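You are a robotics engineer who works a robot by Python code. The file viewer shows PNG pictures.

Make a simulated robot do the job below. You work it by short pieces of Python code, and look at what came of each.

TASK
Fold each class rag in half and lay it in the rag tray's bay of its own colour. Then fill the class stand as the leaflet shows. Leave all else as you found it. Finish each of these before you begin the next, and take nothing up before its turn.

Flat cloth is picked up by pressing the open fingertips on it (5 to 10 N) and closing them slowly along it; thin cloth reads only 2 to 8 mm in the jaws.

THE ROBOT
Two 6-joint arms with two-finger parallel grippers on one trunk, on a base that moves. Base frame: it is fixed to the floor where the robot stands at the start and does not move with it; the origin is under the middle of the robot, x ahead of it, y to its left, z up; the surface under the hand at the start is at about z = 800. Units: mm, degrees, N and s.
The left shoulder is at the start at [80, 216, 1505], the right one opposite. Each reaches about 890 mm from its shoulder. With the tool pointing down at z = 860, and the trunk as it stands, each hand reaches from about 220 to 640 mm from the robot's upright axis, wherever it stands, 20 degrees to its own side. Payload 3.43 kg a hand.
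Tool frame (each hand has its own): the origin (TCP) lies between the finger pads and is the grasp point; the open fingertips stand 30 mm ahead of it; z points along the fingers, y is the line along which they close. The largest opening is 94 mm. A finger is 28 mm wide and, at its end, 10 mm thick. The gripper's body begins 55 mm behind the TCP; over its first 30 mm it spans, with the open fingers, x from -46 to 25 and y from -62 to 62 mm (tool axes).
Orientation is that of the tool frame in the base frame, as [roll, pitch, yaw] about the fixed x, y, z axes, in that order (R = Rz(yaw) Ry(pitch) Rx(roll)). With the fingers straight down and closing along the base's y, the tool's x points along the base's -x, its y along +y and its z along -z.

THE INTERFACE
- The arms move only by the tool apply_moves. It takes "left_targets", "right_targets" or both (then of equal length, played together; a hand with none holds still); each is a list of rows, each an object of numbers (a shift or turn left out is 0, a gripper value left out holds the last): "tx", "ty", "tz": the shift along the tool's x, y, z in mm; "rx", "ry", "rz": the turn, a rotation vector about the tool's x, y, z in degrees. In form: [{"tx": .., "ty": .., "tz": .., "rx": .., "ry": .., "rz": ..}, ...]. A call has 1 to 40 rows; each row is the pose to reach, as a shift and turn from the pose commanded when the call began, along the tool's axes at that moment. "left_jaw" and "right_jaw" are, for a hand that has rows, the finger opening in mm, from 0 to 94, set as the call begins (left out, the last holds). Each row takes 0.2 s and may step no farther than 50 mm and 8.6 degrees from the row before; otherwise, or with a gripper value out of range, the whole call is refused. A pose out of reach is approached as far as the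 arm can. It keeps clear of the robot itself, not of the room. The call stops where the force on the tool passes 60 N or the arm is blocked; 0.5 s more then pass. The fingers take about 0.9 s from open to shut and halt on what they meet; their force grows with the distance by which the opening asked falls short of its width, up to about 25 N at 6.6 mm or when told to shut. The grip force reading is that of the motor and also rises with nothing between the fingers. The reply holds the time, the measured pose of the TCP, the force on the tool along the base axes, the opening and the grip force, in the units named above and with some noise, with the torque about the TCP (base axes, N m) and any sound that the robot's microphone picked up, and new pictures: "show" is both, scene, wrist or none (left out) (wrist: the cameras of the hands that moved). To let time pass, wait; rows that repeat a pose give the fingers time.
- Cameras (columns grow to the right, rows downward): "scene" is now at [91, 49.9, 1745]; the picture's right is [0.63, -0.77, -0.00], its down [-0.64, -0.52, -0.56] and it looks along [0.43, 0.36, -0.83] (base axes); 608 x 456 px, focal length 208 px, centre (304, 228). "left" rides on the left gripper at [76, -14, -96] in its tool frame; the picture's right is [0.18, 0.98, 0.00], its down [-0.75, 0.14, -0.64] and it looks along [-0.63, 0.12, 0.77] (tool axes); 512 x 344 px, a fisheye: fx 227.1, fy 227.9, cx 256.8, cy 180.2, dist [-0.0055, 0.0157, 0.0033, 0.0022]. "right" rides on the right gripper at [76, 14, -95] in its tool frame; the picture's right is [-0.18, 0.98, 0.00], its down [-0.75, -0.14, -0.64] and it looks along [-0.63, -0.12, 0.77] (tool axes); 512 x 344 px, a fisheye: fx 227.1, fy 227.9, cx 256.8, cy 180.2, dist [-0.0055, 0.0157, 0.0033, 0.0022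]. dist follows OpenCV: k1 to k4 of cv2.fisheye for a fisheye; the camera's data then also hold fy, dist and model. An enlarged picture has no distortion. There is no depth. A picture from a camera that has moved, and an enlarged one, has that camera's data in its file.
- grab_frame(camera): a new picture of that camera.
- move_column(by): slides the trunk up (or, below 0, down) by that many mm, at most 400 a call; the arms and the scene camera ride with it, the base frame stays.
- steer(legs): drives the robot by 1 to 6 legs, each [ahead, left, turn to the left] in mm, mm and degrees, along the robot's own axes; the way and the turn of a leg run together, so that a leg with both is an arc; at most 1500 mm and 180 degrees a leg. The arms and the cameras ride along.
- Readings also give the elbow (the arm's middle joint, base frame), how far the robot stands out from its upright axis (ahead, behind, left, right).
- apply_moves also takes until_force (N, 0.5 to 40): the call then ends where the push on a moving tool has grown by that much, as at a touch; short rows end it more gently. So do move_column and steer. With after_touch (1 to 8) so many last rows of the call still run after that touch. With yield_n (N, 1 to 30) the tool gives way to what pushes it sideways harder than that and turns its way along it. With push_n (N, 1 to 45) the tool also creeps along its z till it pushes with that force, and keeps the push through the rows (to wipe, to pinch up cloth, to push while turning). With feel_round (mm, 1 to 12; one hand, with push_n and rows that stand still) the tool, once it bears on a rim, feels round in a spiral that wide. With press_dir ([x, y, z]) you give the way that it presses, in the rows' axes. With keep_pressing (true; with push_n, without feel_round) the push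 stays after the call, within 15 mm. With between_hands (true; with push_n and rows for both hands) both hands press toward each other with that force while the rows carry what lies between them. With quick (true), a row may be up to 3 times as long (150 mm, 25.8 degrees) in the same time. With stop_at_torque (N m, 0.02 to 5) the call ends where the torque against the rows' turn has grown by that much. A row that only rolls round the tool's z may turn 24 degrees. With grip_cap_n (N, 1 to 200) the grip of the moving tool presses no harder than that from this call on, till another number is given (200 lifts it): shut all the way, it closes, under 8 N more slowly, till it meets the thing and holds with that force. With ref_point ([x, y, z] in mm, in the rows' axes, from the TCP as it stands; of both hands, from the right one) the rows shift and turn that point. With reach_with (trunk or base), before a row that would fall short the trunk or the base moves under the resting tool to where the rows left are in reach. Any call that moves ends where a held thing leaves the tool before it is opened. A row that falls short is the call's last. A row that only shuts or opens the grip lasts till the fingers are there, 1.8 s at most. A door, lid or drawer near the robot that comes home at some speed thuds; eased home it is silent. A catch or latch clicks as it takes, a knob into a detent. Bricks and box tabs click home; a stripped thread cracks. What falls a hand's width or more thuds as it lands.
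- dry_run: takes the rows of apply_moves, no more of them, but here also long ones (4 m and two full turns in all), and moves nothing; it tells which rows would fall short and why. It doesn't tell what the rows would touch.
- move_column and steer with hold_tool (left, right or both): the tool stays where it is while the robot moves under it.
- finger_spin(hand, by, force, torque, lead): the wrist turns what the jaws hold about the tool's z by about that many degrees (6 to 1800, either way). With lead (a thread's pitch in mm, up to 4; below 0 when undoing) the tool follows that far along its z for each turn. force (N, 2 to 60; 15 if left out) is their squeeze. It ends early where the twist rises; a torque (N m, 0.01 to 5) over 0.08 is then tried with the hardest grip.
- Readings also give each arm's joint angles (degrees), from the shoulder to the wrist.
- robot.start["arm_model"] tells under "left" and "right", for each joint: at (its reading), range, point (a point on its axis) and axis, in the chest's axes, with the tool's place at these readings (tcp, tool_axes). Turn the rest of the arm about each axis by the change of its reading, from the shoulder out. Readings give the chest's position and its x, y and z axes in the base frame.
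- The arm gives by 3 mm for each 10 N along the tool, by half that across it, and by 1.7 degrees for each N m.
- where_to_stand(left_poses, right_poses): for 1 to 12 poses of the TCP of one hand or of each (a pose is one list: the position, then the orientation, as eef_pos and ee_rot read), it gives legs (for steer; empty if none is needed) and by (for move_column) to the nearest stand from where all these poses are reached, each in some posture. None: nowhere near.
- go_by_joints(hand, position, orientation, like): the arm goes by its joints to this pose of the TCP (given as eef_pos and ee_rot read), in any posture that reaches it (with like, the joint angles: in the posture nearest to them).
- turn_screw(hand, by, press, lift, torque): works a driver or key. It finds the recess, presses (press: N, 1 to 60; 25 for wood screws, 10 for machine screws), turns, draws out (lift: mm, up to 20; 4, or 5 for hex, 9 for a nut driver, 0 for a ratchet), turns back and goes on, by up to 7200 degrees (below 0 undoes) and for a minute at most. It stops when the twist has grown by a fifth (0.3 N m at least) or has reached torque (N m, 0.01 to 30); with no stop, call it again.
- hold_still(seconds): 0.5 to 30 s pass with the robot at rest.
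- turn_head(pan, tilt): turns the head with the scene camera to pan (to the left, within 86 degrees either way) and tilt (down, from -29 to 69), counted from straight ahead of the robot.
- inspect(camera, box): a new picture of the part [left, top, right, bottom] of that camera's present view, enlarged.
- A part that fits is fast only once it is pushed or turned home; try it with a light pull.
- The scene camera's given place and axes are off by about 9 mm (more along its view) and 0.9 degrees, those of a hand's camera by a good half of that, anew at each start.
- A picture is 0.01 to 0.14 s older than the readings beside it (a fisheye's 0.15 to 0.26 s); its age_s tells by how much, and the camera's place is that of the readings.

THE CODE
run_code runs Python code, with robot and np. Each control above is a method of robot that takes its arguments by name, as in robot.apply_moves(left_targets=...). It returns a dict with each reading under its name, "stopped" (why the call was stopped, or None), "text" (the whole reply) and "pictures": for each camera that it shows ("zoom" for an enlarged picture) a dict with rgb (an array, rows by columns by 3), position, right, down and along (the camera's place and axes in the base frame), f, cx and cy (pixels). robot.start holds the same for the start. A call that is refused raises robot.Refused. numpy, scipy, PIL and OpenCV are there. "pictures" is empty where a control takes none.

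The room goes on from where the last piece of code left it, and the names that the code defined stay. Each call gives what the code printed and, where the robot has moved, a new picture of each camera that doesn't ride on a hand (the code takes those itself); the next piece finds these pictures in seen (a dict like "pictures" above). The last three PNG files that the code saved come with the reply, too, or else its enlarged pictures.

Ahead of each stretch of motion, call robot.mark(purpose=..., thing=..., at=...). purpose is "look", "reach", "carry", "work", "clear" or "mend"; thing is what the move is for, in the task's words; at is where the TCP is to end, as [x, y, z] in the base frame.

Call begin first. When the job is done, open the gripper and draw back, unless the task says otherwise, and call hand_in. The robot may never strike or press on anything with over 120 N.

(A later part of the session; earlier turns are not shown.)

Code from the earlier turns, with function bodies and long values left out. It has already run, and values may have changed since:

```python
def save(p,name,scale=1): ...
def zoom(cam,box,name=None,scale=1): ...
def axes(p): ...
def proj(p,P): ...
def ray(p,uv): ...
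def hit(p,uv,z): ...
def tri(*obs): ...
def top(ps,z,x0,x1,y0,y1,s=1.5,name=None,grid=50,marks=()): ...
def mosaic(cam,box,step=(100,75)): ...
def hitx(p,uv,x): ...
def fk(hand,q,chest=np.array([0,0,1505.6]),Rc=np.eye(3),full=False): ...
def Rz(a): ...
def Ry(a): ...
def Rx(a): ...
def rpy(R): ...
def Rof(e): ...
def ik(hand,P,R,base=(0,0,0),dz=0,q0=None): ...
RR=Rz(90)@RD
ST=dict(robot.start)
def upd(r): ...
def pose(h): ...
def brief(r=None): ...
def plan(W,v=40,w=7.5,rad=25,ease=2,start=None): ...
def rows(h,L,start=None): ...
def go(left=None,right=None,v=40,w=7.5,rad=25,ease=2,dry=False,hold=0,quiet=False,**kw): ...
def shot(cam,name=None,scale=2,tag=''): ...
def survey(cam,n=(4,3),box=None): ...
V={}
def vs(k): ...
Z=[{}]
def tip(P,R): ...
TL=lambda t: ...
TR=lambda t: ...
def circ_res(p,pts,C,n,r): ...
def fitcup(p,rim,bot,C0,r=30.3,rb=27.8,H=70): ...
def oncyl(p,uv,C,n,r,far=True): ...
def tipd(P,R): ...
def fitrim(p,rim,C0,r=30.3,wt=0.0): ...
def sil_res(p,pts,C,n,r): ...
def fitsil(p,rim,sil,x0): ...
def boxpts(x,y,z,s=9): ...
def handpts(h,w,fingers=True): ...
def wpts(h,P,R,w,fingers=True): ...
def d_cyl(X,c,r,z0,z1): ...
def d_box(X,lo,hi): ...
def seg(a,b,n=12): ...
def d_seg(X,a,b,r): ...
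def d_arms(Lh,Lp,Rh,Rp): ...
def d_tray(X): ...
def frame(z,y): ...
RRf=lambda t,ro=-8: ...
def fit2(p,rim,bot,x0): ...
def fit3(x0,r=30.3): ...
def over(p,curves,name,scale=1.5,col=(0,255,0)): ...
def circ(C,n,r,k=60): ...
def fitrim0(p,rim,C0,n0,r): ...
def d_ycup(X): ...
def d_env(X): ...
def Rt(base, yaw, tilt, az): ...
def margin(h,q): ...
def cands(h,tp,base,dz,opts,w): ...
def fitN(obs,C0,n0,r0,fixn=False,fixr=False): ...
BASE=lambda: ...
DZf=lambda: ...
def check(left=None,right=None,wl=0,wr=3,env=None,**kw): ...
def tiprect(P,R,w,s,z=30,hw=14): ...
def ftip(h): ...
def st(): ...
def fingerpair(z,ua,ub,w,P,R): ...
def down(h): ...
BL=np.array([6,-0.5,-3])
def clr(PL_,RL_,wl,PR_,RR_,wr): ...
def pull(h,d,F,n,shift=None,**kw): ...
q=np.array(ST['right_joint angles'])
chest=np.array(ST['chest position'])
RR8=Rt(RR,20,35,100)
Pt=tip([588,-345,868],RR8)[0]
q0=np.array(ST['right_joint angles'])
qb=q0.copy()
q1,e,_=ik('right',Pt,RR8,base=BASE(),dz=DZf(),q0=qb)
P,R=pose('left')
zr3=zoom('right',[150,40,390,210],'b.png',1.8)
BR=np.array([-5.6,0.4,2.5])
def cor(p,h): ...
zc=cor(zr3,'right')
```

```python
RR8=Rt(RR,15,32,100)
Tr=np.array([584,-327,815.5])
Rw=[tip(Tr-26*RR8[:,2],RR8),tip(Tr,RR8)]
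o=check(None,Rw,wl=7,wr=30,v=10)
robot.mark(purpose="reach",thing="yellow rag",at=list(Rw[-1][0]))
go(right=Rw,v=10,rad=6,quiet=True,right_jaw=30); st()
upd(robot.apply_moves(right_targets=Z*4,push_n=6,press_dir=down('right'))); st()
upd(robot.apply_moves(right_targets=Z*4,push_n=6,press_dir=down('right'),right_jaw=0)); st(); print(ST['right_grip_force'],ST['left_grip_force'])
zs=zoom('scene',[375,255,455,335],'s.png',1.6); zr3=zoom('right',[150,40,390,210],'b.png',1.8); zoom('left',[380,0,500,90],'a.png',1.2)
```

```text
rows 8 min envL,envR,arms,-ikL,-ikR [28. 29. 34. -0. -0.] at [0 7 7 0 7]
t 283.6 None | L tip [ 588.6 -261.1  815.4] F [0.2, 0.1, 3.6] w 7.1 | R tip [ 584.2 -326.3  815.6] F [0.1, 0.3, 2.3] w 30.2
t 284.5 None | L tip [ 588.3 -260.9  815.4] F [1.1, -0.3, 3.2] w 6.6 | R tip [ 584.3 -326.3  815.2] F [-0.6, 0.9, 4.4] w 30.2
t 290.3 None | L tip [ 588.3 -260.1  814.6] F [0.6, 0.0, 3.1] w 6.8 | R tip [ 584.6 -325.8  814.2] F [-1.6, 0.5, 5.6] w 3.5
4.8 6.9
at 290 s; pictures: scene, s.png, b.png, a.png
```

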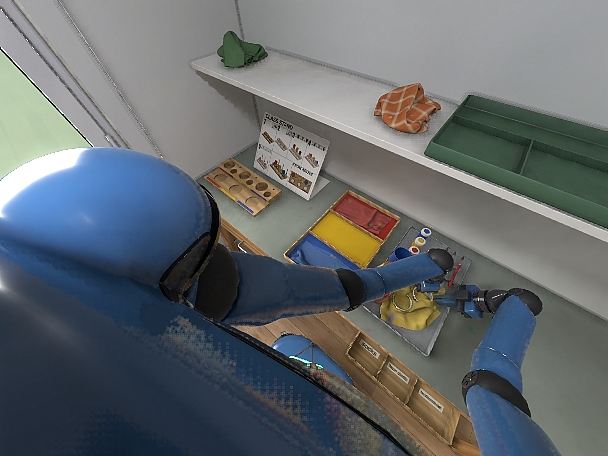

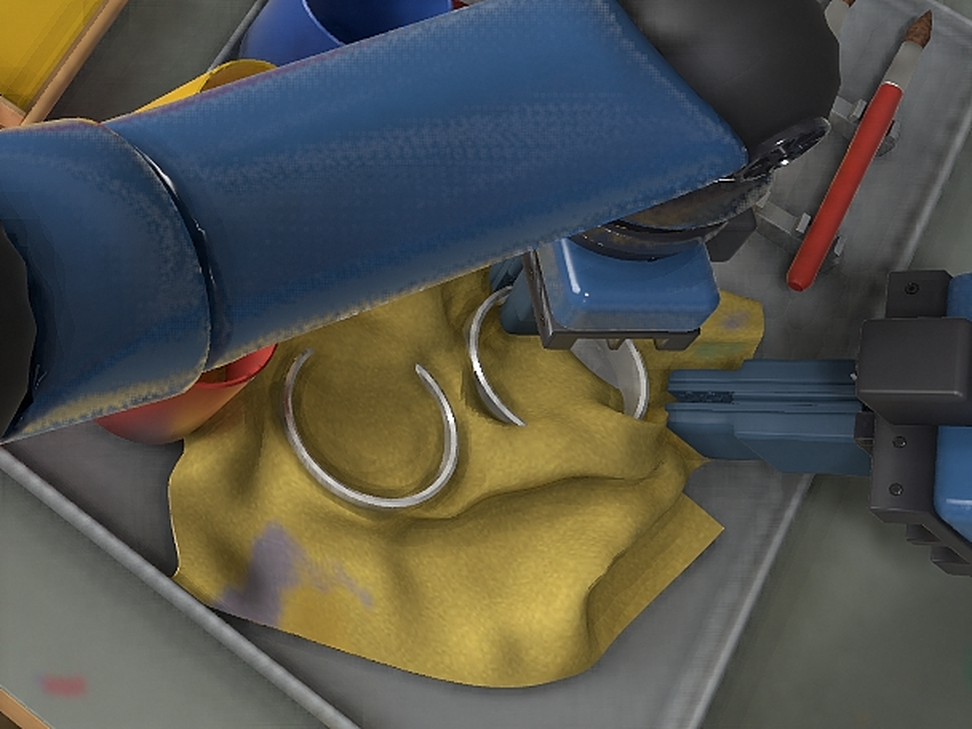

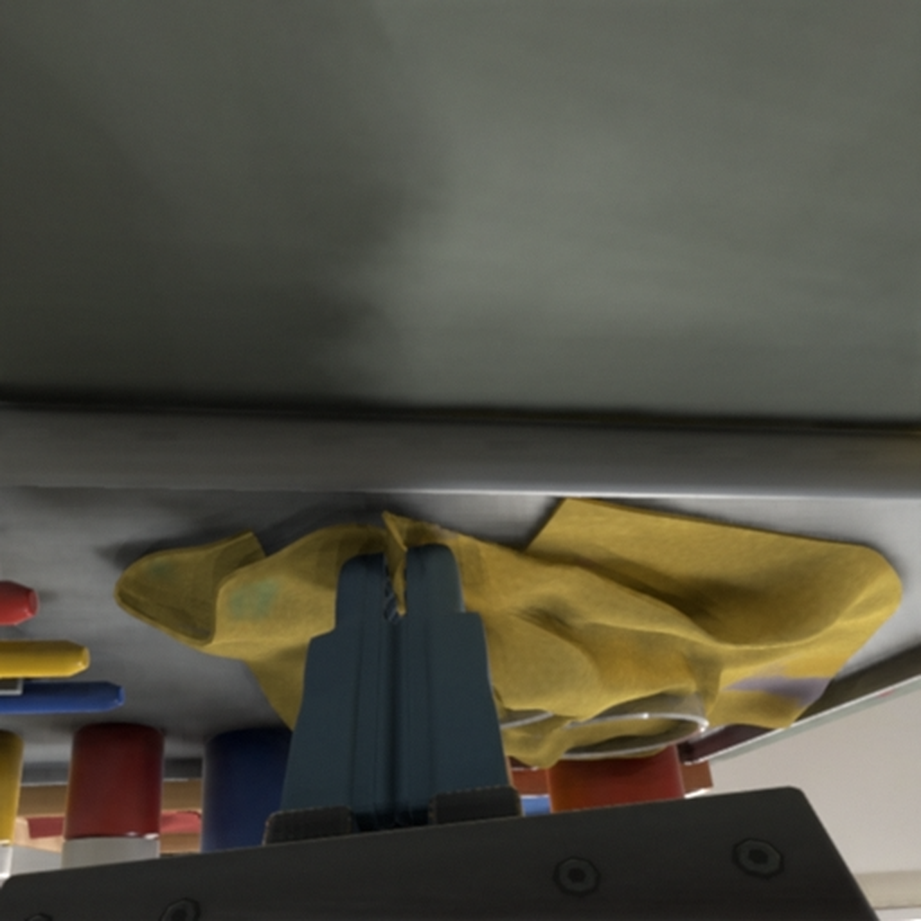

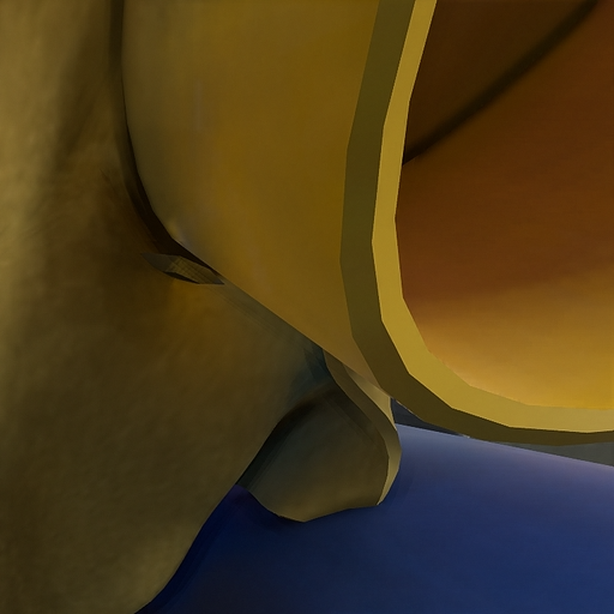

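```python
print(ST['text'][-700:])
r=upd(robot.apply_moves(left_targets=Z*2,right_targets=Z*2,grip_cap_n=24)); st(); print(ST['left_grip_force'],ST['right_grip_force'])
```

```text
ow: [293.2, -60.7, 1104.8]
right_eef_pos: [587.4, -341.5, 839.6]
right_ee_rot: [-177.1, 32.0, -74.3]
right_wrist_force: [-1.6, 0.5, 5.6]
right_mean force: [-1.3, 0.58, 5.8]
right_ft_torque: [0.05, 0.07, 0.01]
right_gripper_width: 3.5
right_grip_force: 4.8
right_joint angles: [9.2, 31.6, 0.0, 52.3, 30.2, -95.0, -114.4]
right_elbow: [297.0, -398.6, 1081.7]
right joints allow a turn about the tool's z of: [280.0, -50.0]
trunk travel left (down, up): [-705.0, 135.0]
robot x, y, heading: [1.9, -144.3, 0.1]
stands out: [654.0, 332.0, 324.0, 358.0]
chest position: [-1.5, -150.4, 1371.6]
chest axes: [[1.0, 0.0012, 0.0006], [-0.0012, 1.0, -0.0001], [-0.0006, 0.0001, 1.0]]
head pan, tilt: [39.3, 55.8]
t 290.8 None | L tip [ 588.3 -260.1  814.6] F [1.8, -0.2, 2.7] w 6.8 | R tip [ 584.5 -325.8  814.2] F [-1.1, -0.2, 4.8] w 3.5
6.7 4.5
at 291 s; pictures: scene
```

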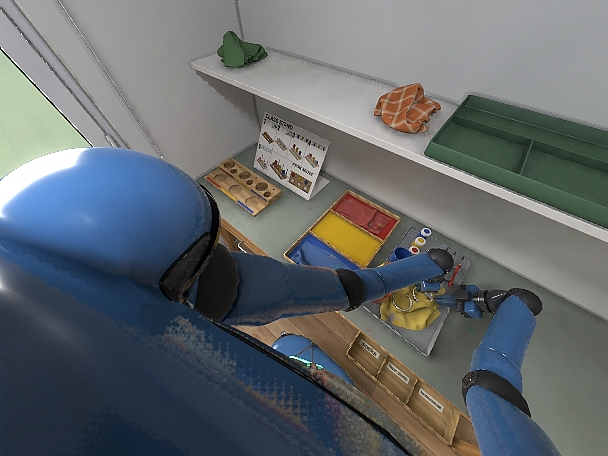

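```python
robot.mark(purpose="mend",thing="yellow rag",at=list(tip([580,-322,845],RR8)[0]))
go(right=[tip([582,-324,838],RR8)],v=5,quiet=True,right_jaw=0,grip_cap_n=30); st(); print(ST['left_grip_force'],ST['right_grip_force'])
print([l for l in ST['text'].split('\n') if 'grip' in l])
zr3=zoom('right',[150,40,390,210],'b.png',1.8); zl3=zoom('left',[110,40,360,220],'a.png',1.8)
```

```text
t 292.5 None | L tip [ 588.5 -260.2  814.4] F [0.2, -0.2, 3.3] w 6.8 | R tip [ 580.  -325.6  836.4] F [0.6, 0.0, 0.5] w 2.3
6.4 2.3
['left_gripper_width: 6.8', 'left_grip_force: 6.4', 'right_gripper_width: 2.3', 'right_grip_force: 2.3']
at 292 s; pictures: scene, b.png, a.png
```

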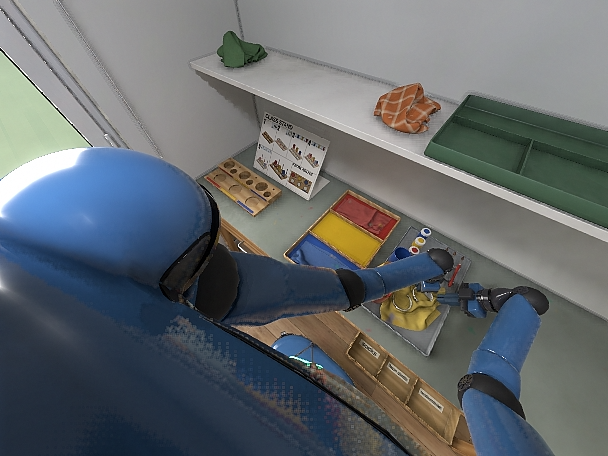

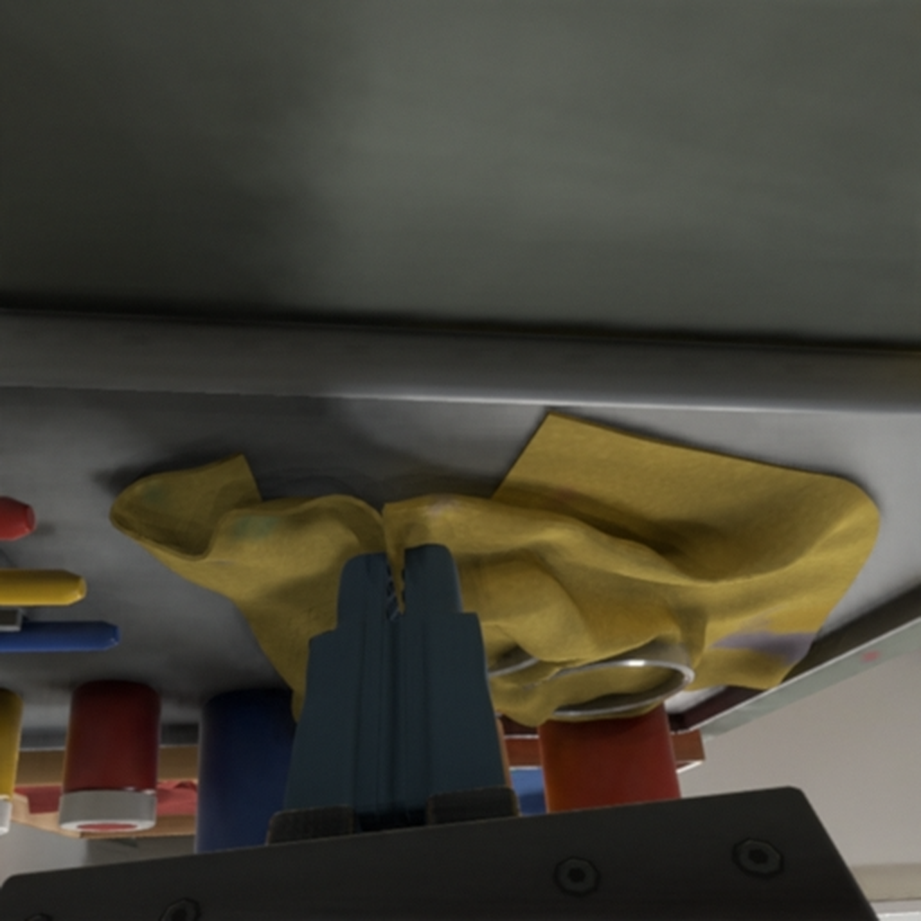

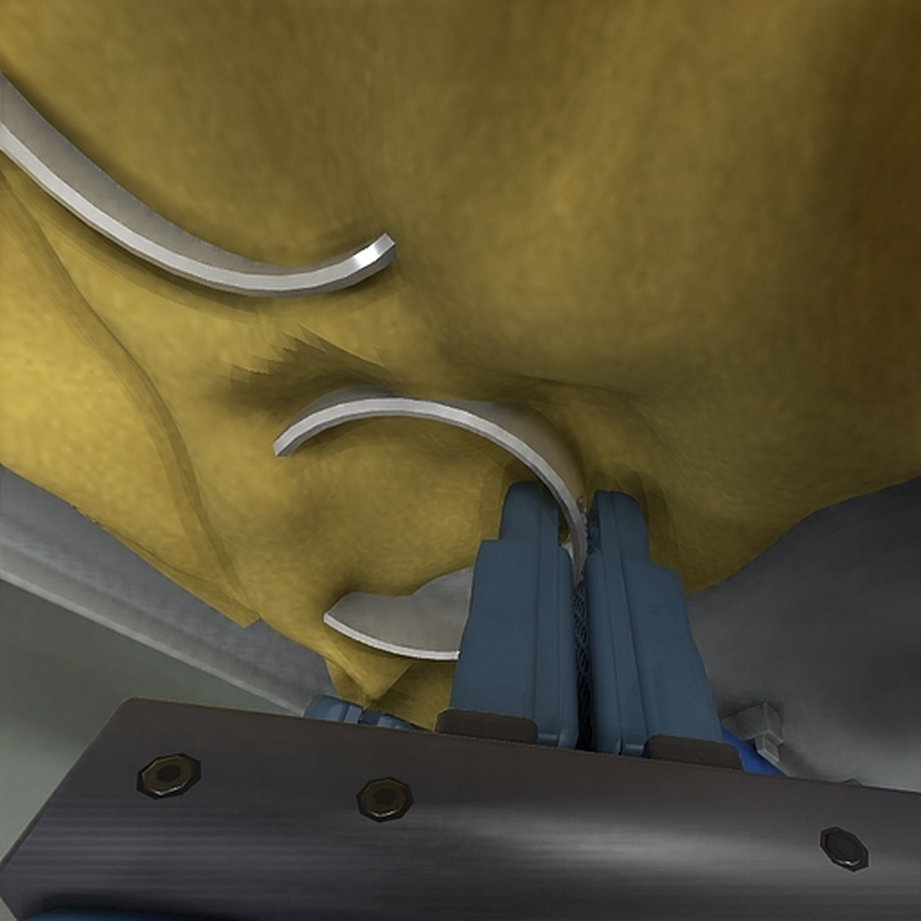

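```python
print(Z)
r=upd(robot.apply_moves(left_targets=[{}],left_jaw=12,grip_cap_n=200)); print(r['time_s'],r['left_gripper_width'],r['left_grip_force'])
r=upd(robot.apply_moves(left_targets=[{}],left_jaw=0,grip_cap_n=200)); print(r['time_s'],r['left_gripper_width'],r['left_grip_force'],r['right_gripper_width'],r['right_grip_force'])
st()
```

```text
[{}]
293.3 11.6 0.0
298.5 6.6 12.9 2.3 2.6
t 298.5 None | L tip [ 587.8 -261.4  813.6] F [0.6, 0.1, 1.1] w 6.6 | R tip [ 580.7 -324.5  835.1] F [-1.2, -0.9, -0.1] w 2.3
at 299 s; pictures: scene
```

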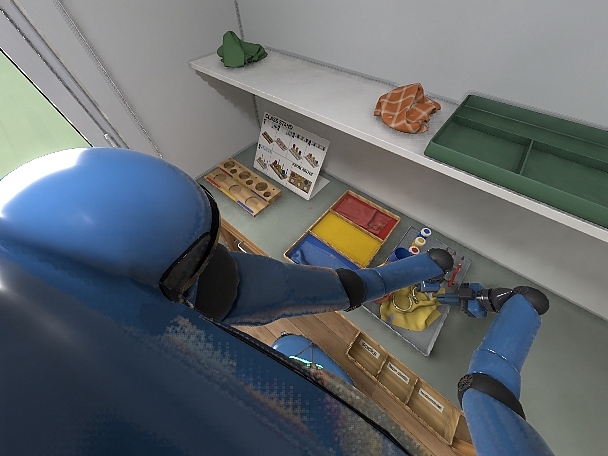

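```python
Rw=[tip([574,-320,862],RR8)]
o=check(None,Rw+[tip([570,-318,885],RR8)],wl=7,wr=2,v=8)
robot.mark(purpose="mend",thing="yellow rag",at=list(Rw[-1][0]))
go(right=Rw,v=4,ease=0,quiet=True,grip_cap_n=20,until_force=3); st(); print(ST['left_grip_force'],ST['right_grip_force'])
zs=zoom('scene',[375,255,455,335],'s.png',1.6); zr3=zoom('right',[150,40,390,210],'b.png',1.8); zl3=zoom('left',[110,40,360,220],'a.png',1.8)
```

```text
rows 9 min envL,envR,arms,-ikL,-ikR [28. 51. 15. -0. -0.] at [0 0 8 0 8]
t 300.9 stopped in row 8 (right hand): the force on the tool changed by as much as was asked; the commanded pose now lies on the row's line, as far along as the tool got | L tip [ 589.3 -260.1  815.3] F [-0.9, -1.4, 2.0] w 6.6 | R tip [ 575.5 -321.   859.1] F [-0.2, -0.2, -1.2] w 2.0
13.0 24.8
at 301 s; pictures: scene, s.png, b.png, a.png
```

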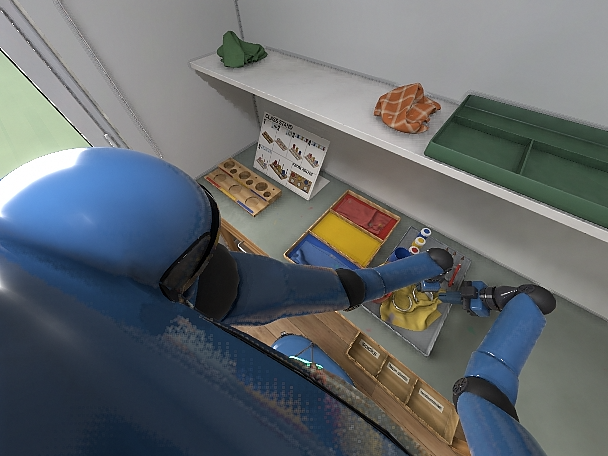

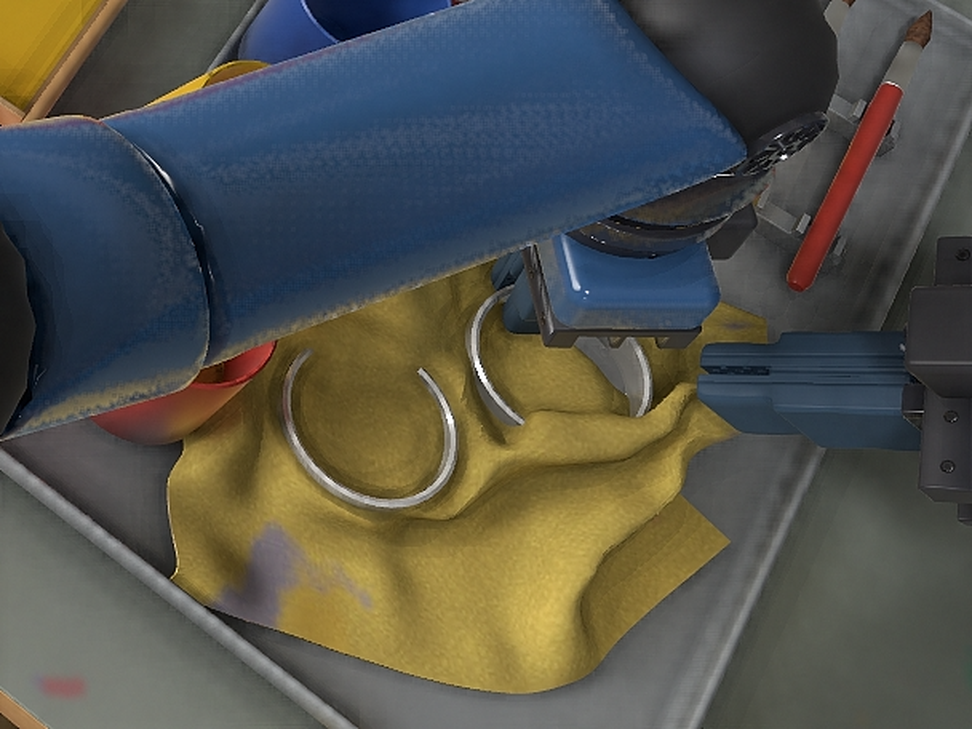

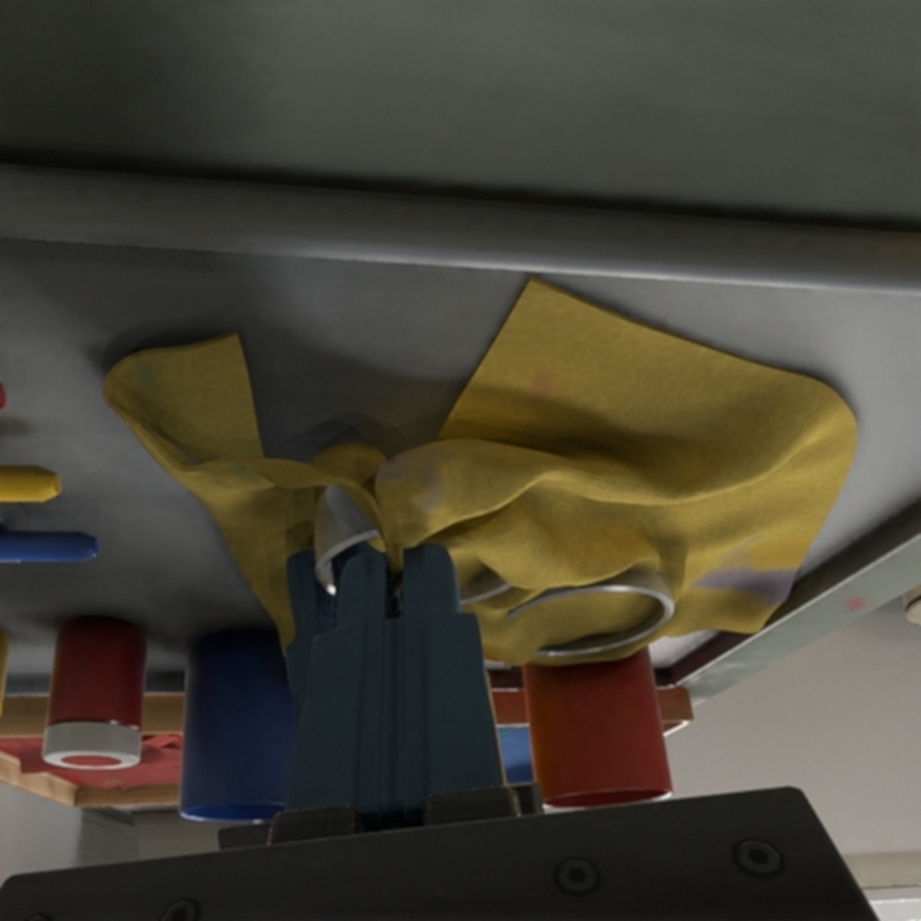

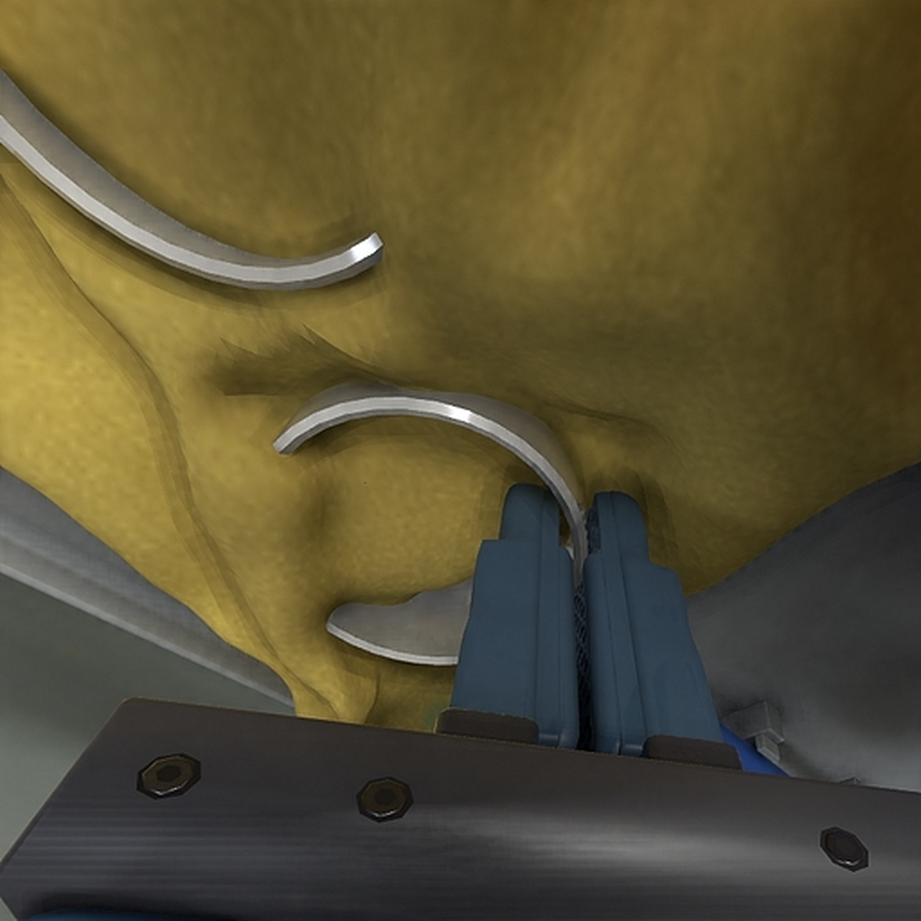

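```python
V['yl7']=survey('left',(5,3),[40,0,500,240]); V['yr7']=survey('right',(4,3))
top([cor(p,'left') for p in vs('yl7')],807,420,720,-390,-90,3,'t.png',50)
p3=np.array([(273,447),(320,410),(400,396),(470,410),(535,450),(570,505),(326,625),(370,652),(450,665)])/1.8
print(fitN([(cor(zl3,'left'),p3)],[563,-279,824],[0,0,1],34,fixr=True))
p2=np.array([(0,140),(80,215),(170,268),(260,289),(340,280),(383,255)])/1.8
print(fitN([(cor(zl3,'left'),p2)],[515,-228,824],[0,0,1],34,fixr=True,fixn=True))
```

```text
(array([ 565.6, -280. ,  820.1]), array([-7., 10., 99.]), np.float64(34.0), np.float64(0.48))
(array([ 494.5, -230.7,  818.4]), array([  0.,   0., 100.]), np.float64(34.0), np.float64(0.3))
at 301 s; pictures: t.png
```

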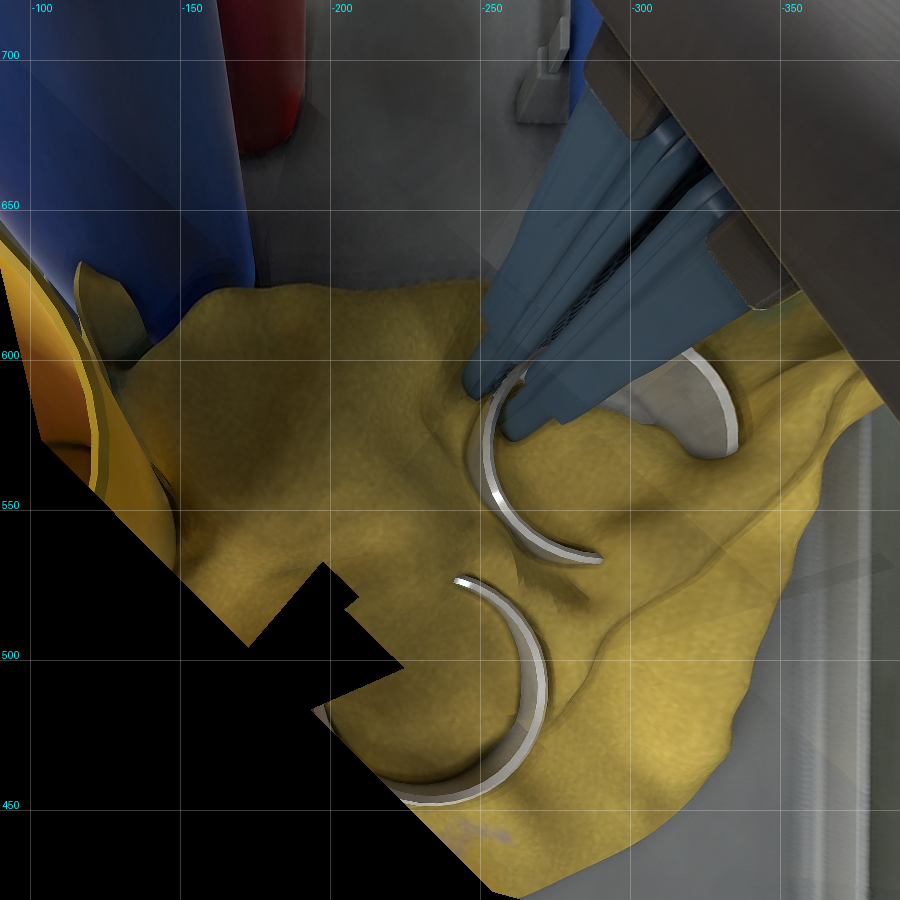

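```python
st()
pl=shot('left','l.png',2); pr=shot('right','r.png',2); ps=zoom('scene',[380,200,560,400],'s.png',1)
```

```text
t 300.9 stopped in row 8 (right hand): the force on the tool changed by as much as was asked; the commanded pose now lies on the row's line, as far along as the tool got | L tip [ 589.3 -260.1  815.3] F [-0.9, -1.4, 2.0] w 6.6 | R tip [ 575.5 -321.   859.1] F [-0.2, -0.2, -1.2] w 2.0
at 301 s; pictures: l.png, r.png, s.png
```

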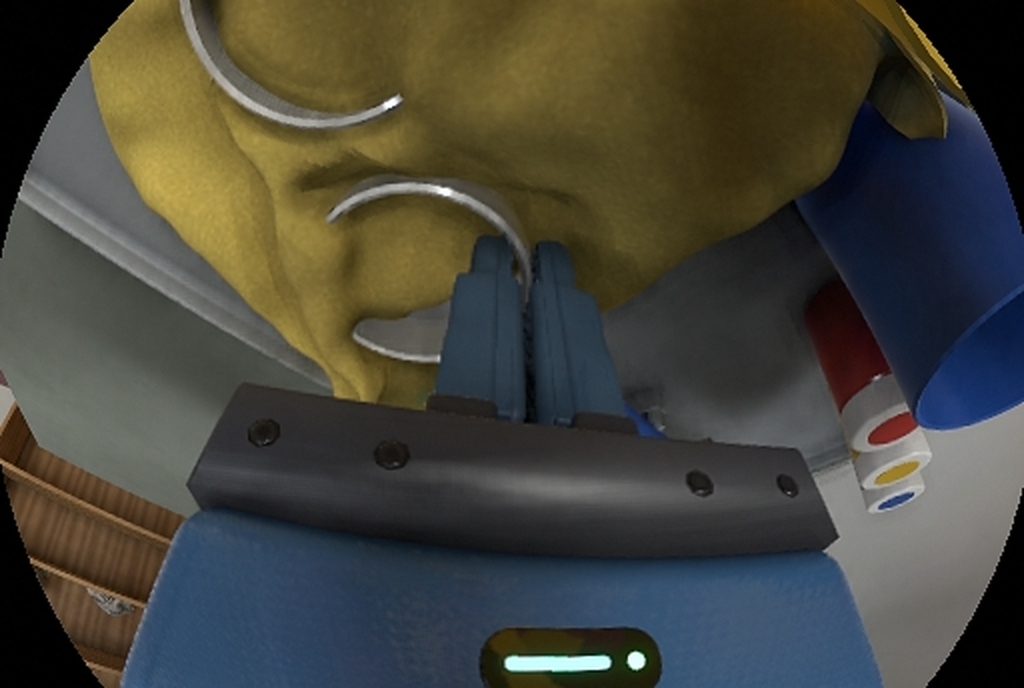

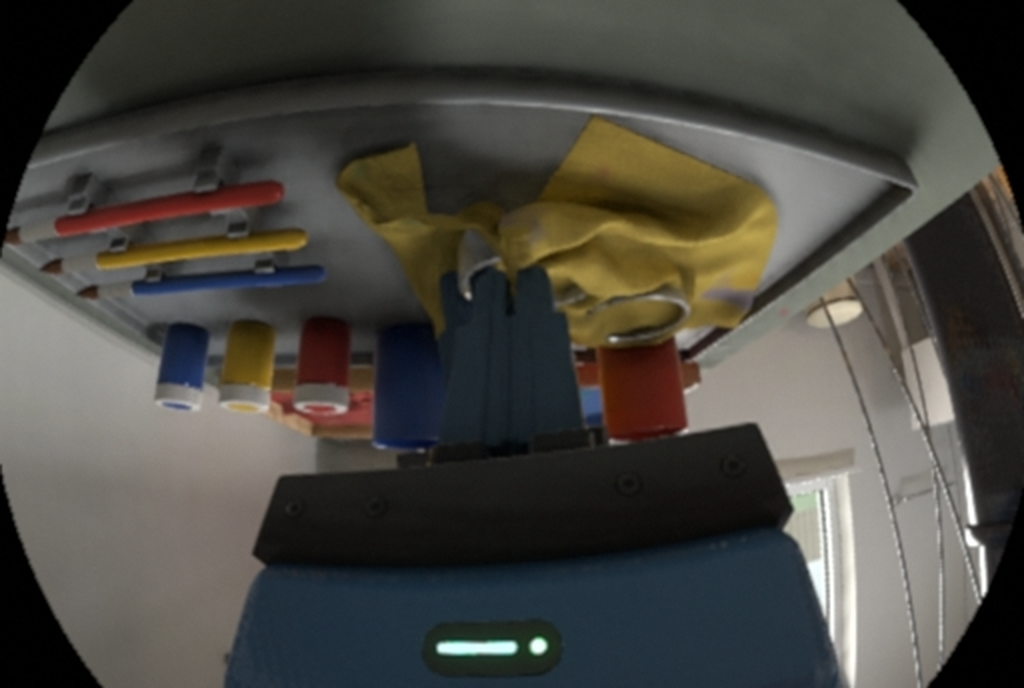

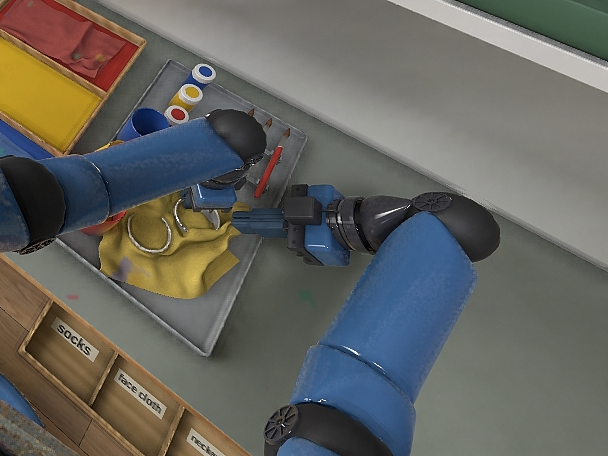

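```python
z1=zoom('right',[170,40,400,200],'z1.png',2); z2=zoom('left',[120,40,330,210],'z2.png',2); z3=zoom('scene',[395,290,485,370],'z3.png',1.7)
print(pose('left'),pose('right'))
print(BASE(),DZf())
```

```text
(array([ 585.8, -254.8,  844.6]), array([[-0.6,  0.8,  0.1],
       [ 0.8,  0.6, -0.2],
       [-0.2, -0. , -1. ]])) (array([ 578.1, -336.8,  884.5]), array([[ 0.2, -1. , -0.1],
       [-0.8, -0.2,  0.5],
       [-0.5, -0.1, -0.8]]))
(0.4, -149.5, 0.1) -132.69999999999982
at 301 s; pictures: z1.png, z2.png, z3.png
```

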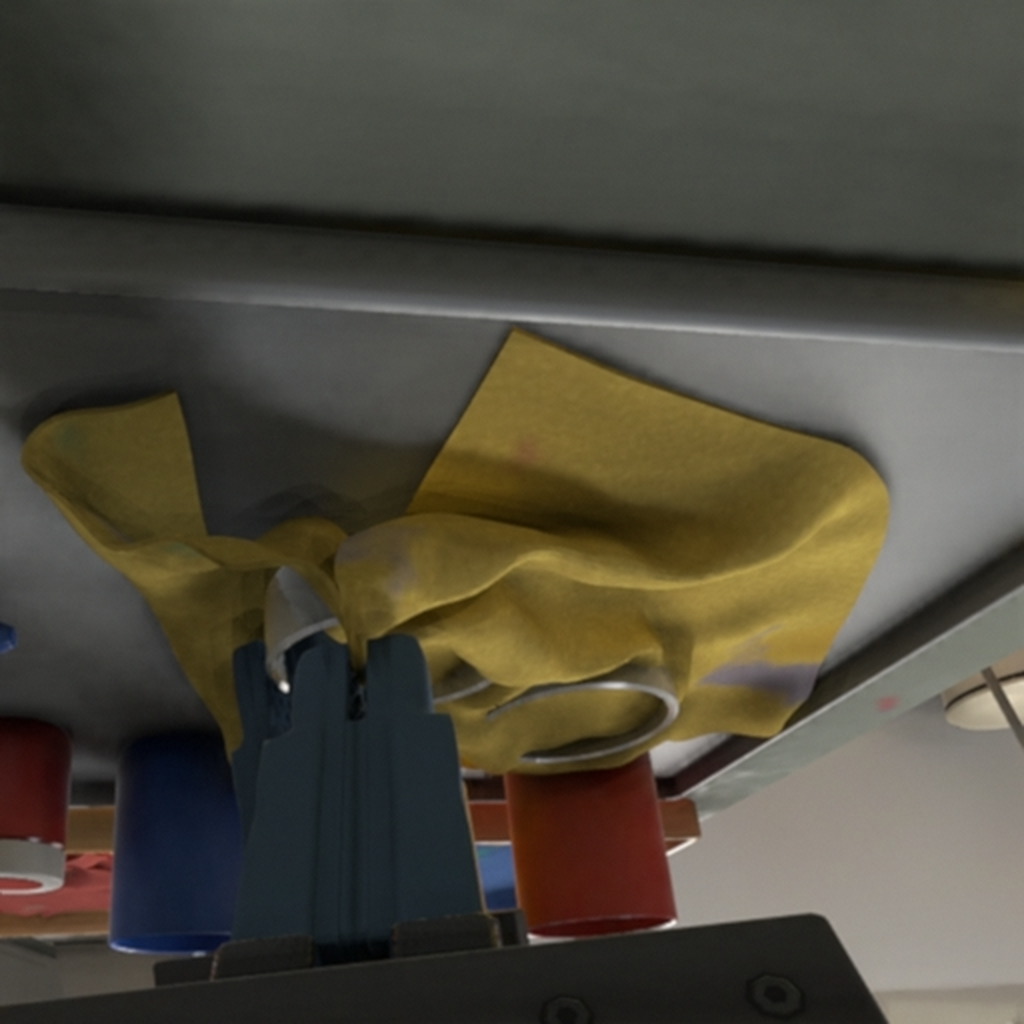

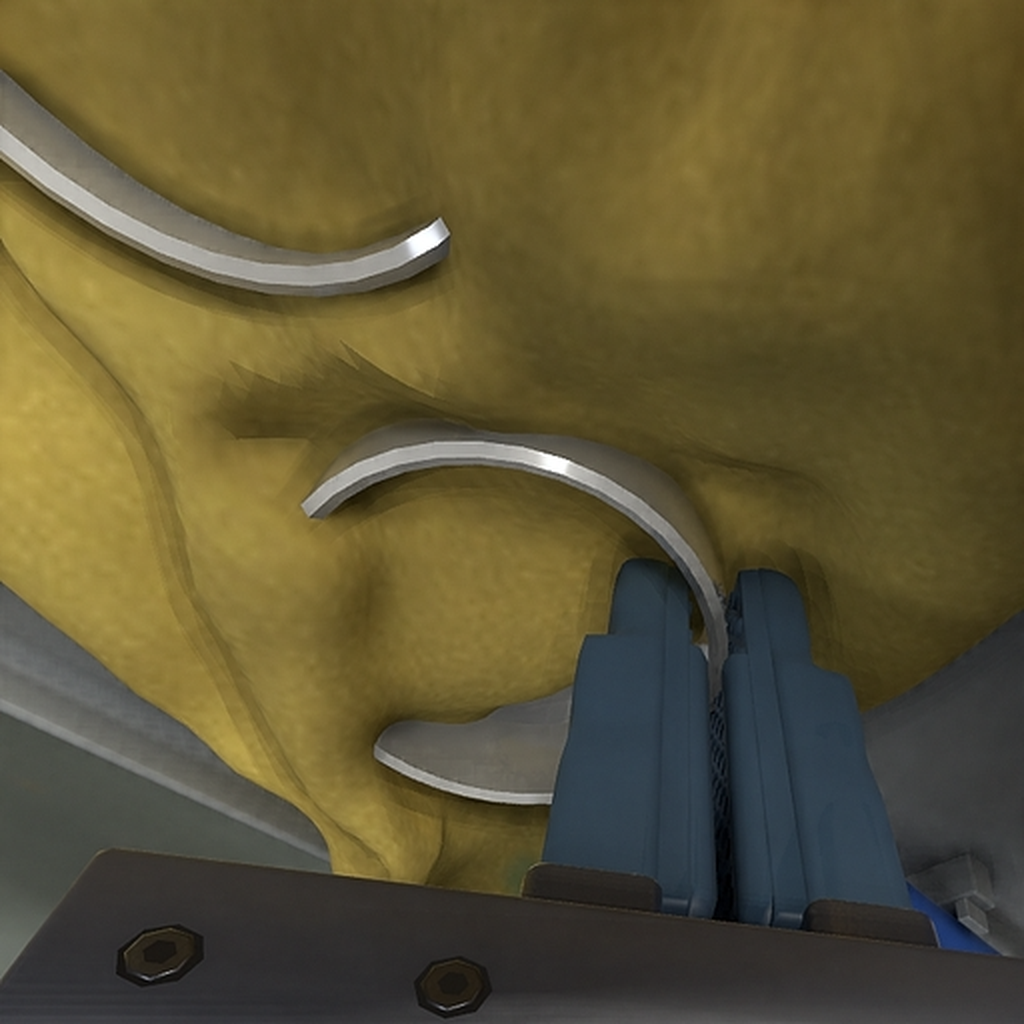

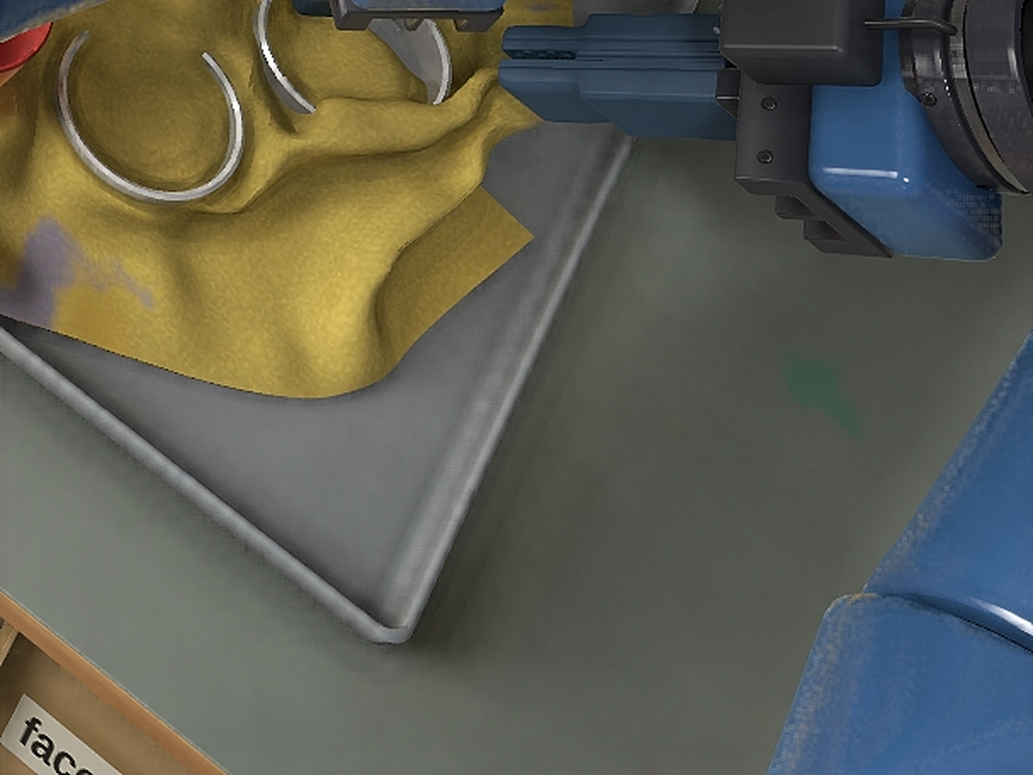

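```python
import inspect as _i
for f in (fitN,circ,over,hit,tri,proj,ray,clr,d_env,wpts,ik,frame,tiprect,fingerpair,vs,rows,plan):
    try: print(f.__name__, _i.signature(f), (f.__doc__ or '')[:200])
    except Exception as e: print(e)
pl=shot('left'); pr=shot('right')
plc=cor(pl,'left'); prc=cor(pr,'right'); z2c=cor(z2,'left'); z1c=cor(z1,'right')
top([z2c,plc],812,480,680,-380,-130,s=4,name='t1.png',grid=20)
top([z1c,prc],806,480,680,-380,-130,s=4,name='t2.png',grid=20)
```

```text
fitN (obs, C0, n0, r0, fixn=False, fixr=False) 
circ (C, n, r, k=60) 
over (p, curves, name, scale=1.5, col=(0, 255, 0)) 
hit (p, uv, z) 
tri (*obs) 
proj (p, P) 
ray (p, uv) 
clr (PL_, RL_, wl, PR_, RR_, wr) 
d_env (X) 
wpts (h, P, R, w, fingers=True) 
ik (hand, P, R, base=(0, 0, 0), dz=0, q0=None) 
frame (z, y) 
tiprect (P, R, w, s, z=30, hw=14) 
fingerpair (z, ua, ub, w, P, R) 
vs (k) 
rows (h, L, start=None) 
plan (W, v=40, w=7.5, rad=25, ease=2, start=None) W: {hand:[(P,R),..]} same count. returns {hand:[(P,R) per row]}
at 301 s; pictures: t1.png, t2.png
```

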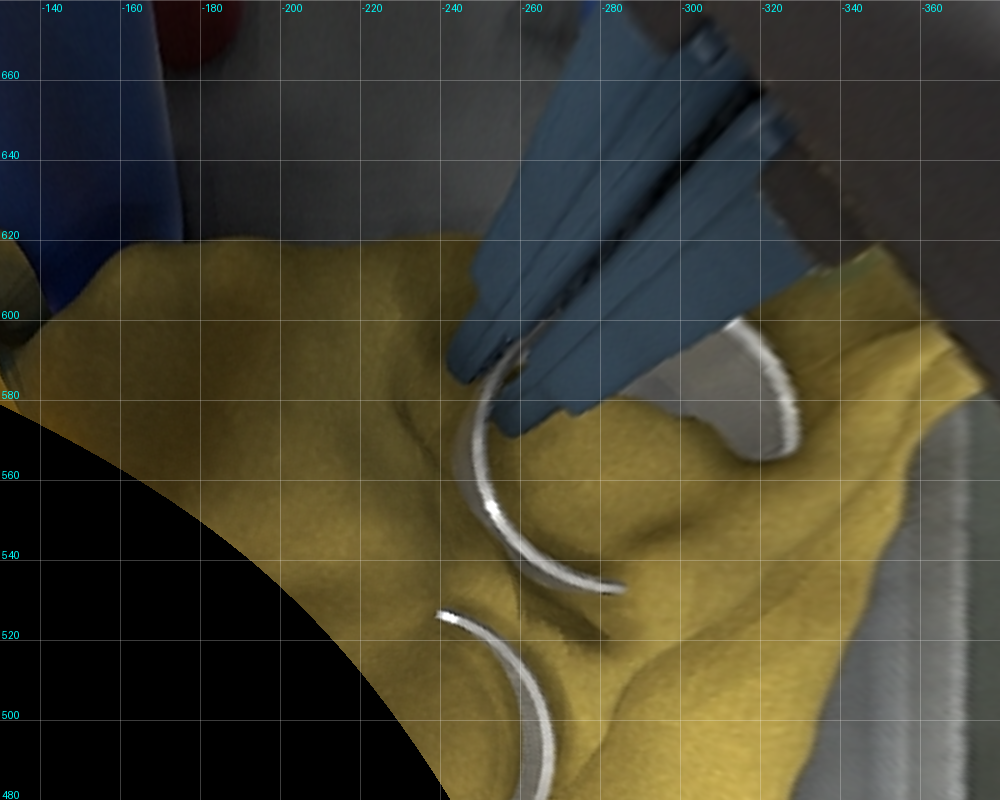

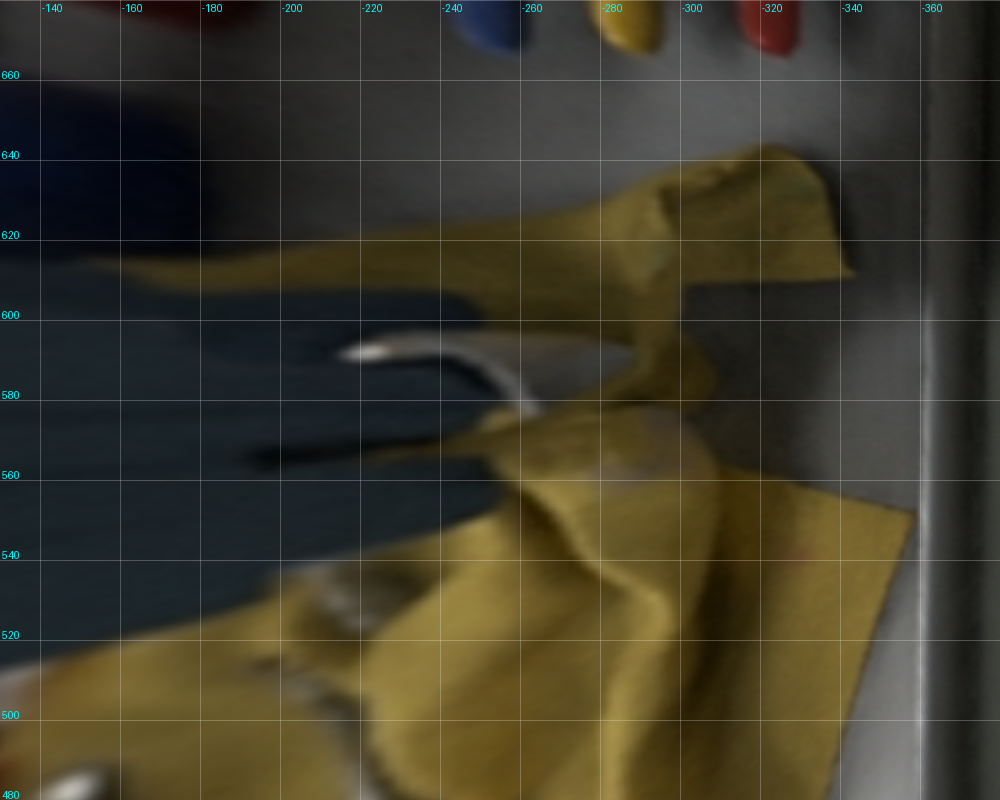

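```python
PL,RLq=pose('left'); PR,RRq=pose('right')
tl=ftip('left'); tr=ftip('right')
Lw=[tip(tl+np.array([-3,-2,1.5]),RLq),tip(tl+np.array([-19,-16,1.5]),RLq)]
Rw=[tip([568,-316,856],RRq),tip([567,-315,855],RRq)]
print(check(Lw,Rw,7,3))
robot.mark(purpose='mend',thing='yellow rag caught under a dish',at=[float(v) for v in Lw[-1][0]])
r=go(left=Lw,right=Rw,v=5,ease=1,until_force=6)
z1=zoom('right',[170,40,400,200],'z1.png',2); z2=zoom('left',[120,40,330,210],'z2.png',2); z3=zoom('scene',[385,280,475,360],'z3.png',1.7)
```

```text
rows 3 min envL,envR,arms,-ikL,-ikR [29. 69. 13. -0. -0.] at [0 0 2 2 1]
[[28.8 69.3 25.5 -0.  -0. ]
 [37.6 71.3 16.2 -0.  -0. ]
 [43.4 71.4 12.7 -0.  -0. ]]
t 303.0 stopped: None chest [   0.3 -149.5 1372.9]
  left [ 566.9 -271.5  845.1] [-179.8   12.2  125.2] F [1.5 1.9 2. ] w 5.9 g 12.4 q [-33.  35.  53.   5. -76. -22.]
  right [ 568.5 -330.3  881.3] [-176.8   32.   -74. ] F [-0.8 -1.3 -0.9] w 2.4 g 25.4 q [   8.   26.   69.   31. -104. -108.]
  > left joints allow a turn about the tool's z of: [150.0, -190.0]
  > right joints allow a turn about the tool's z of: [280.0, -60.0]
at 303 s; pictures: scene, z1.png, z2.png, z3.png
```

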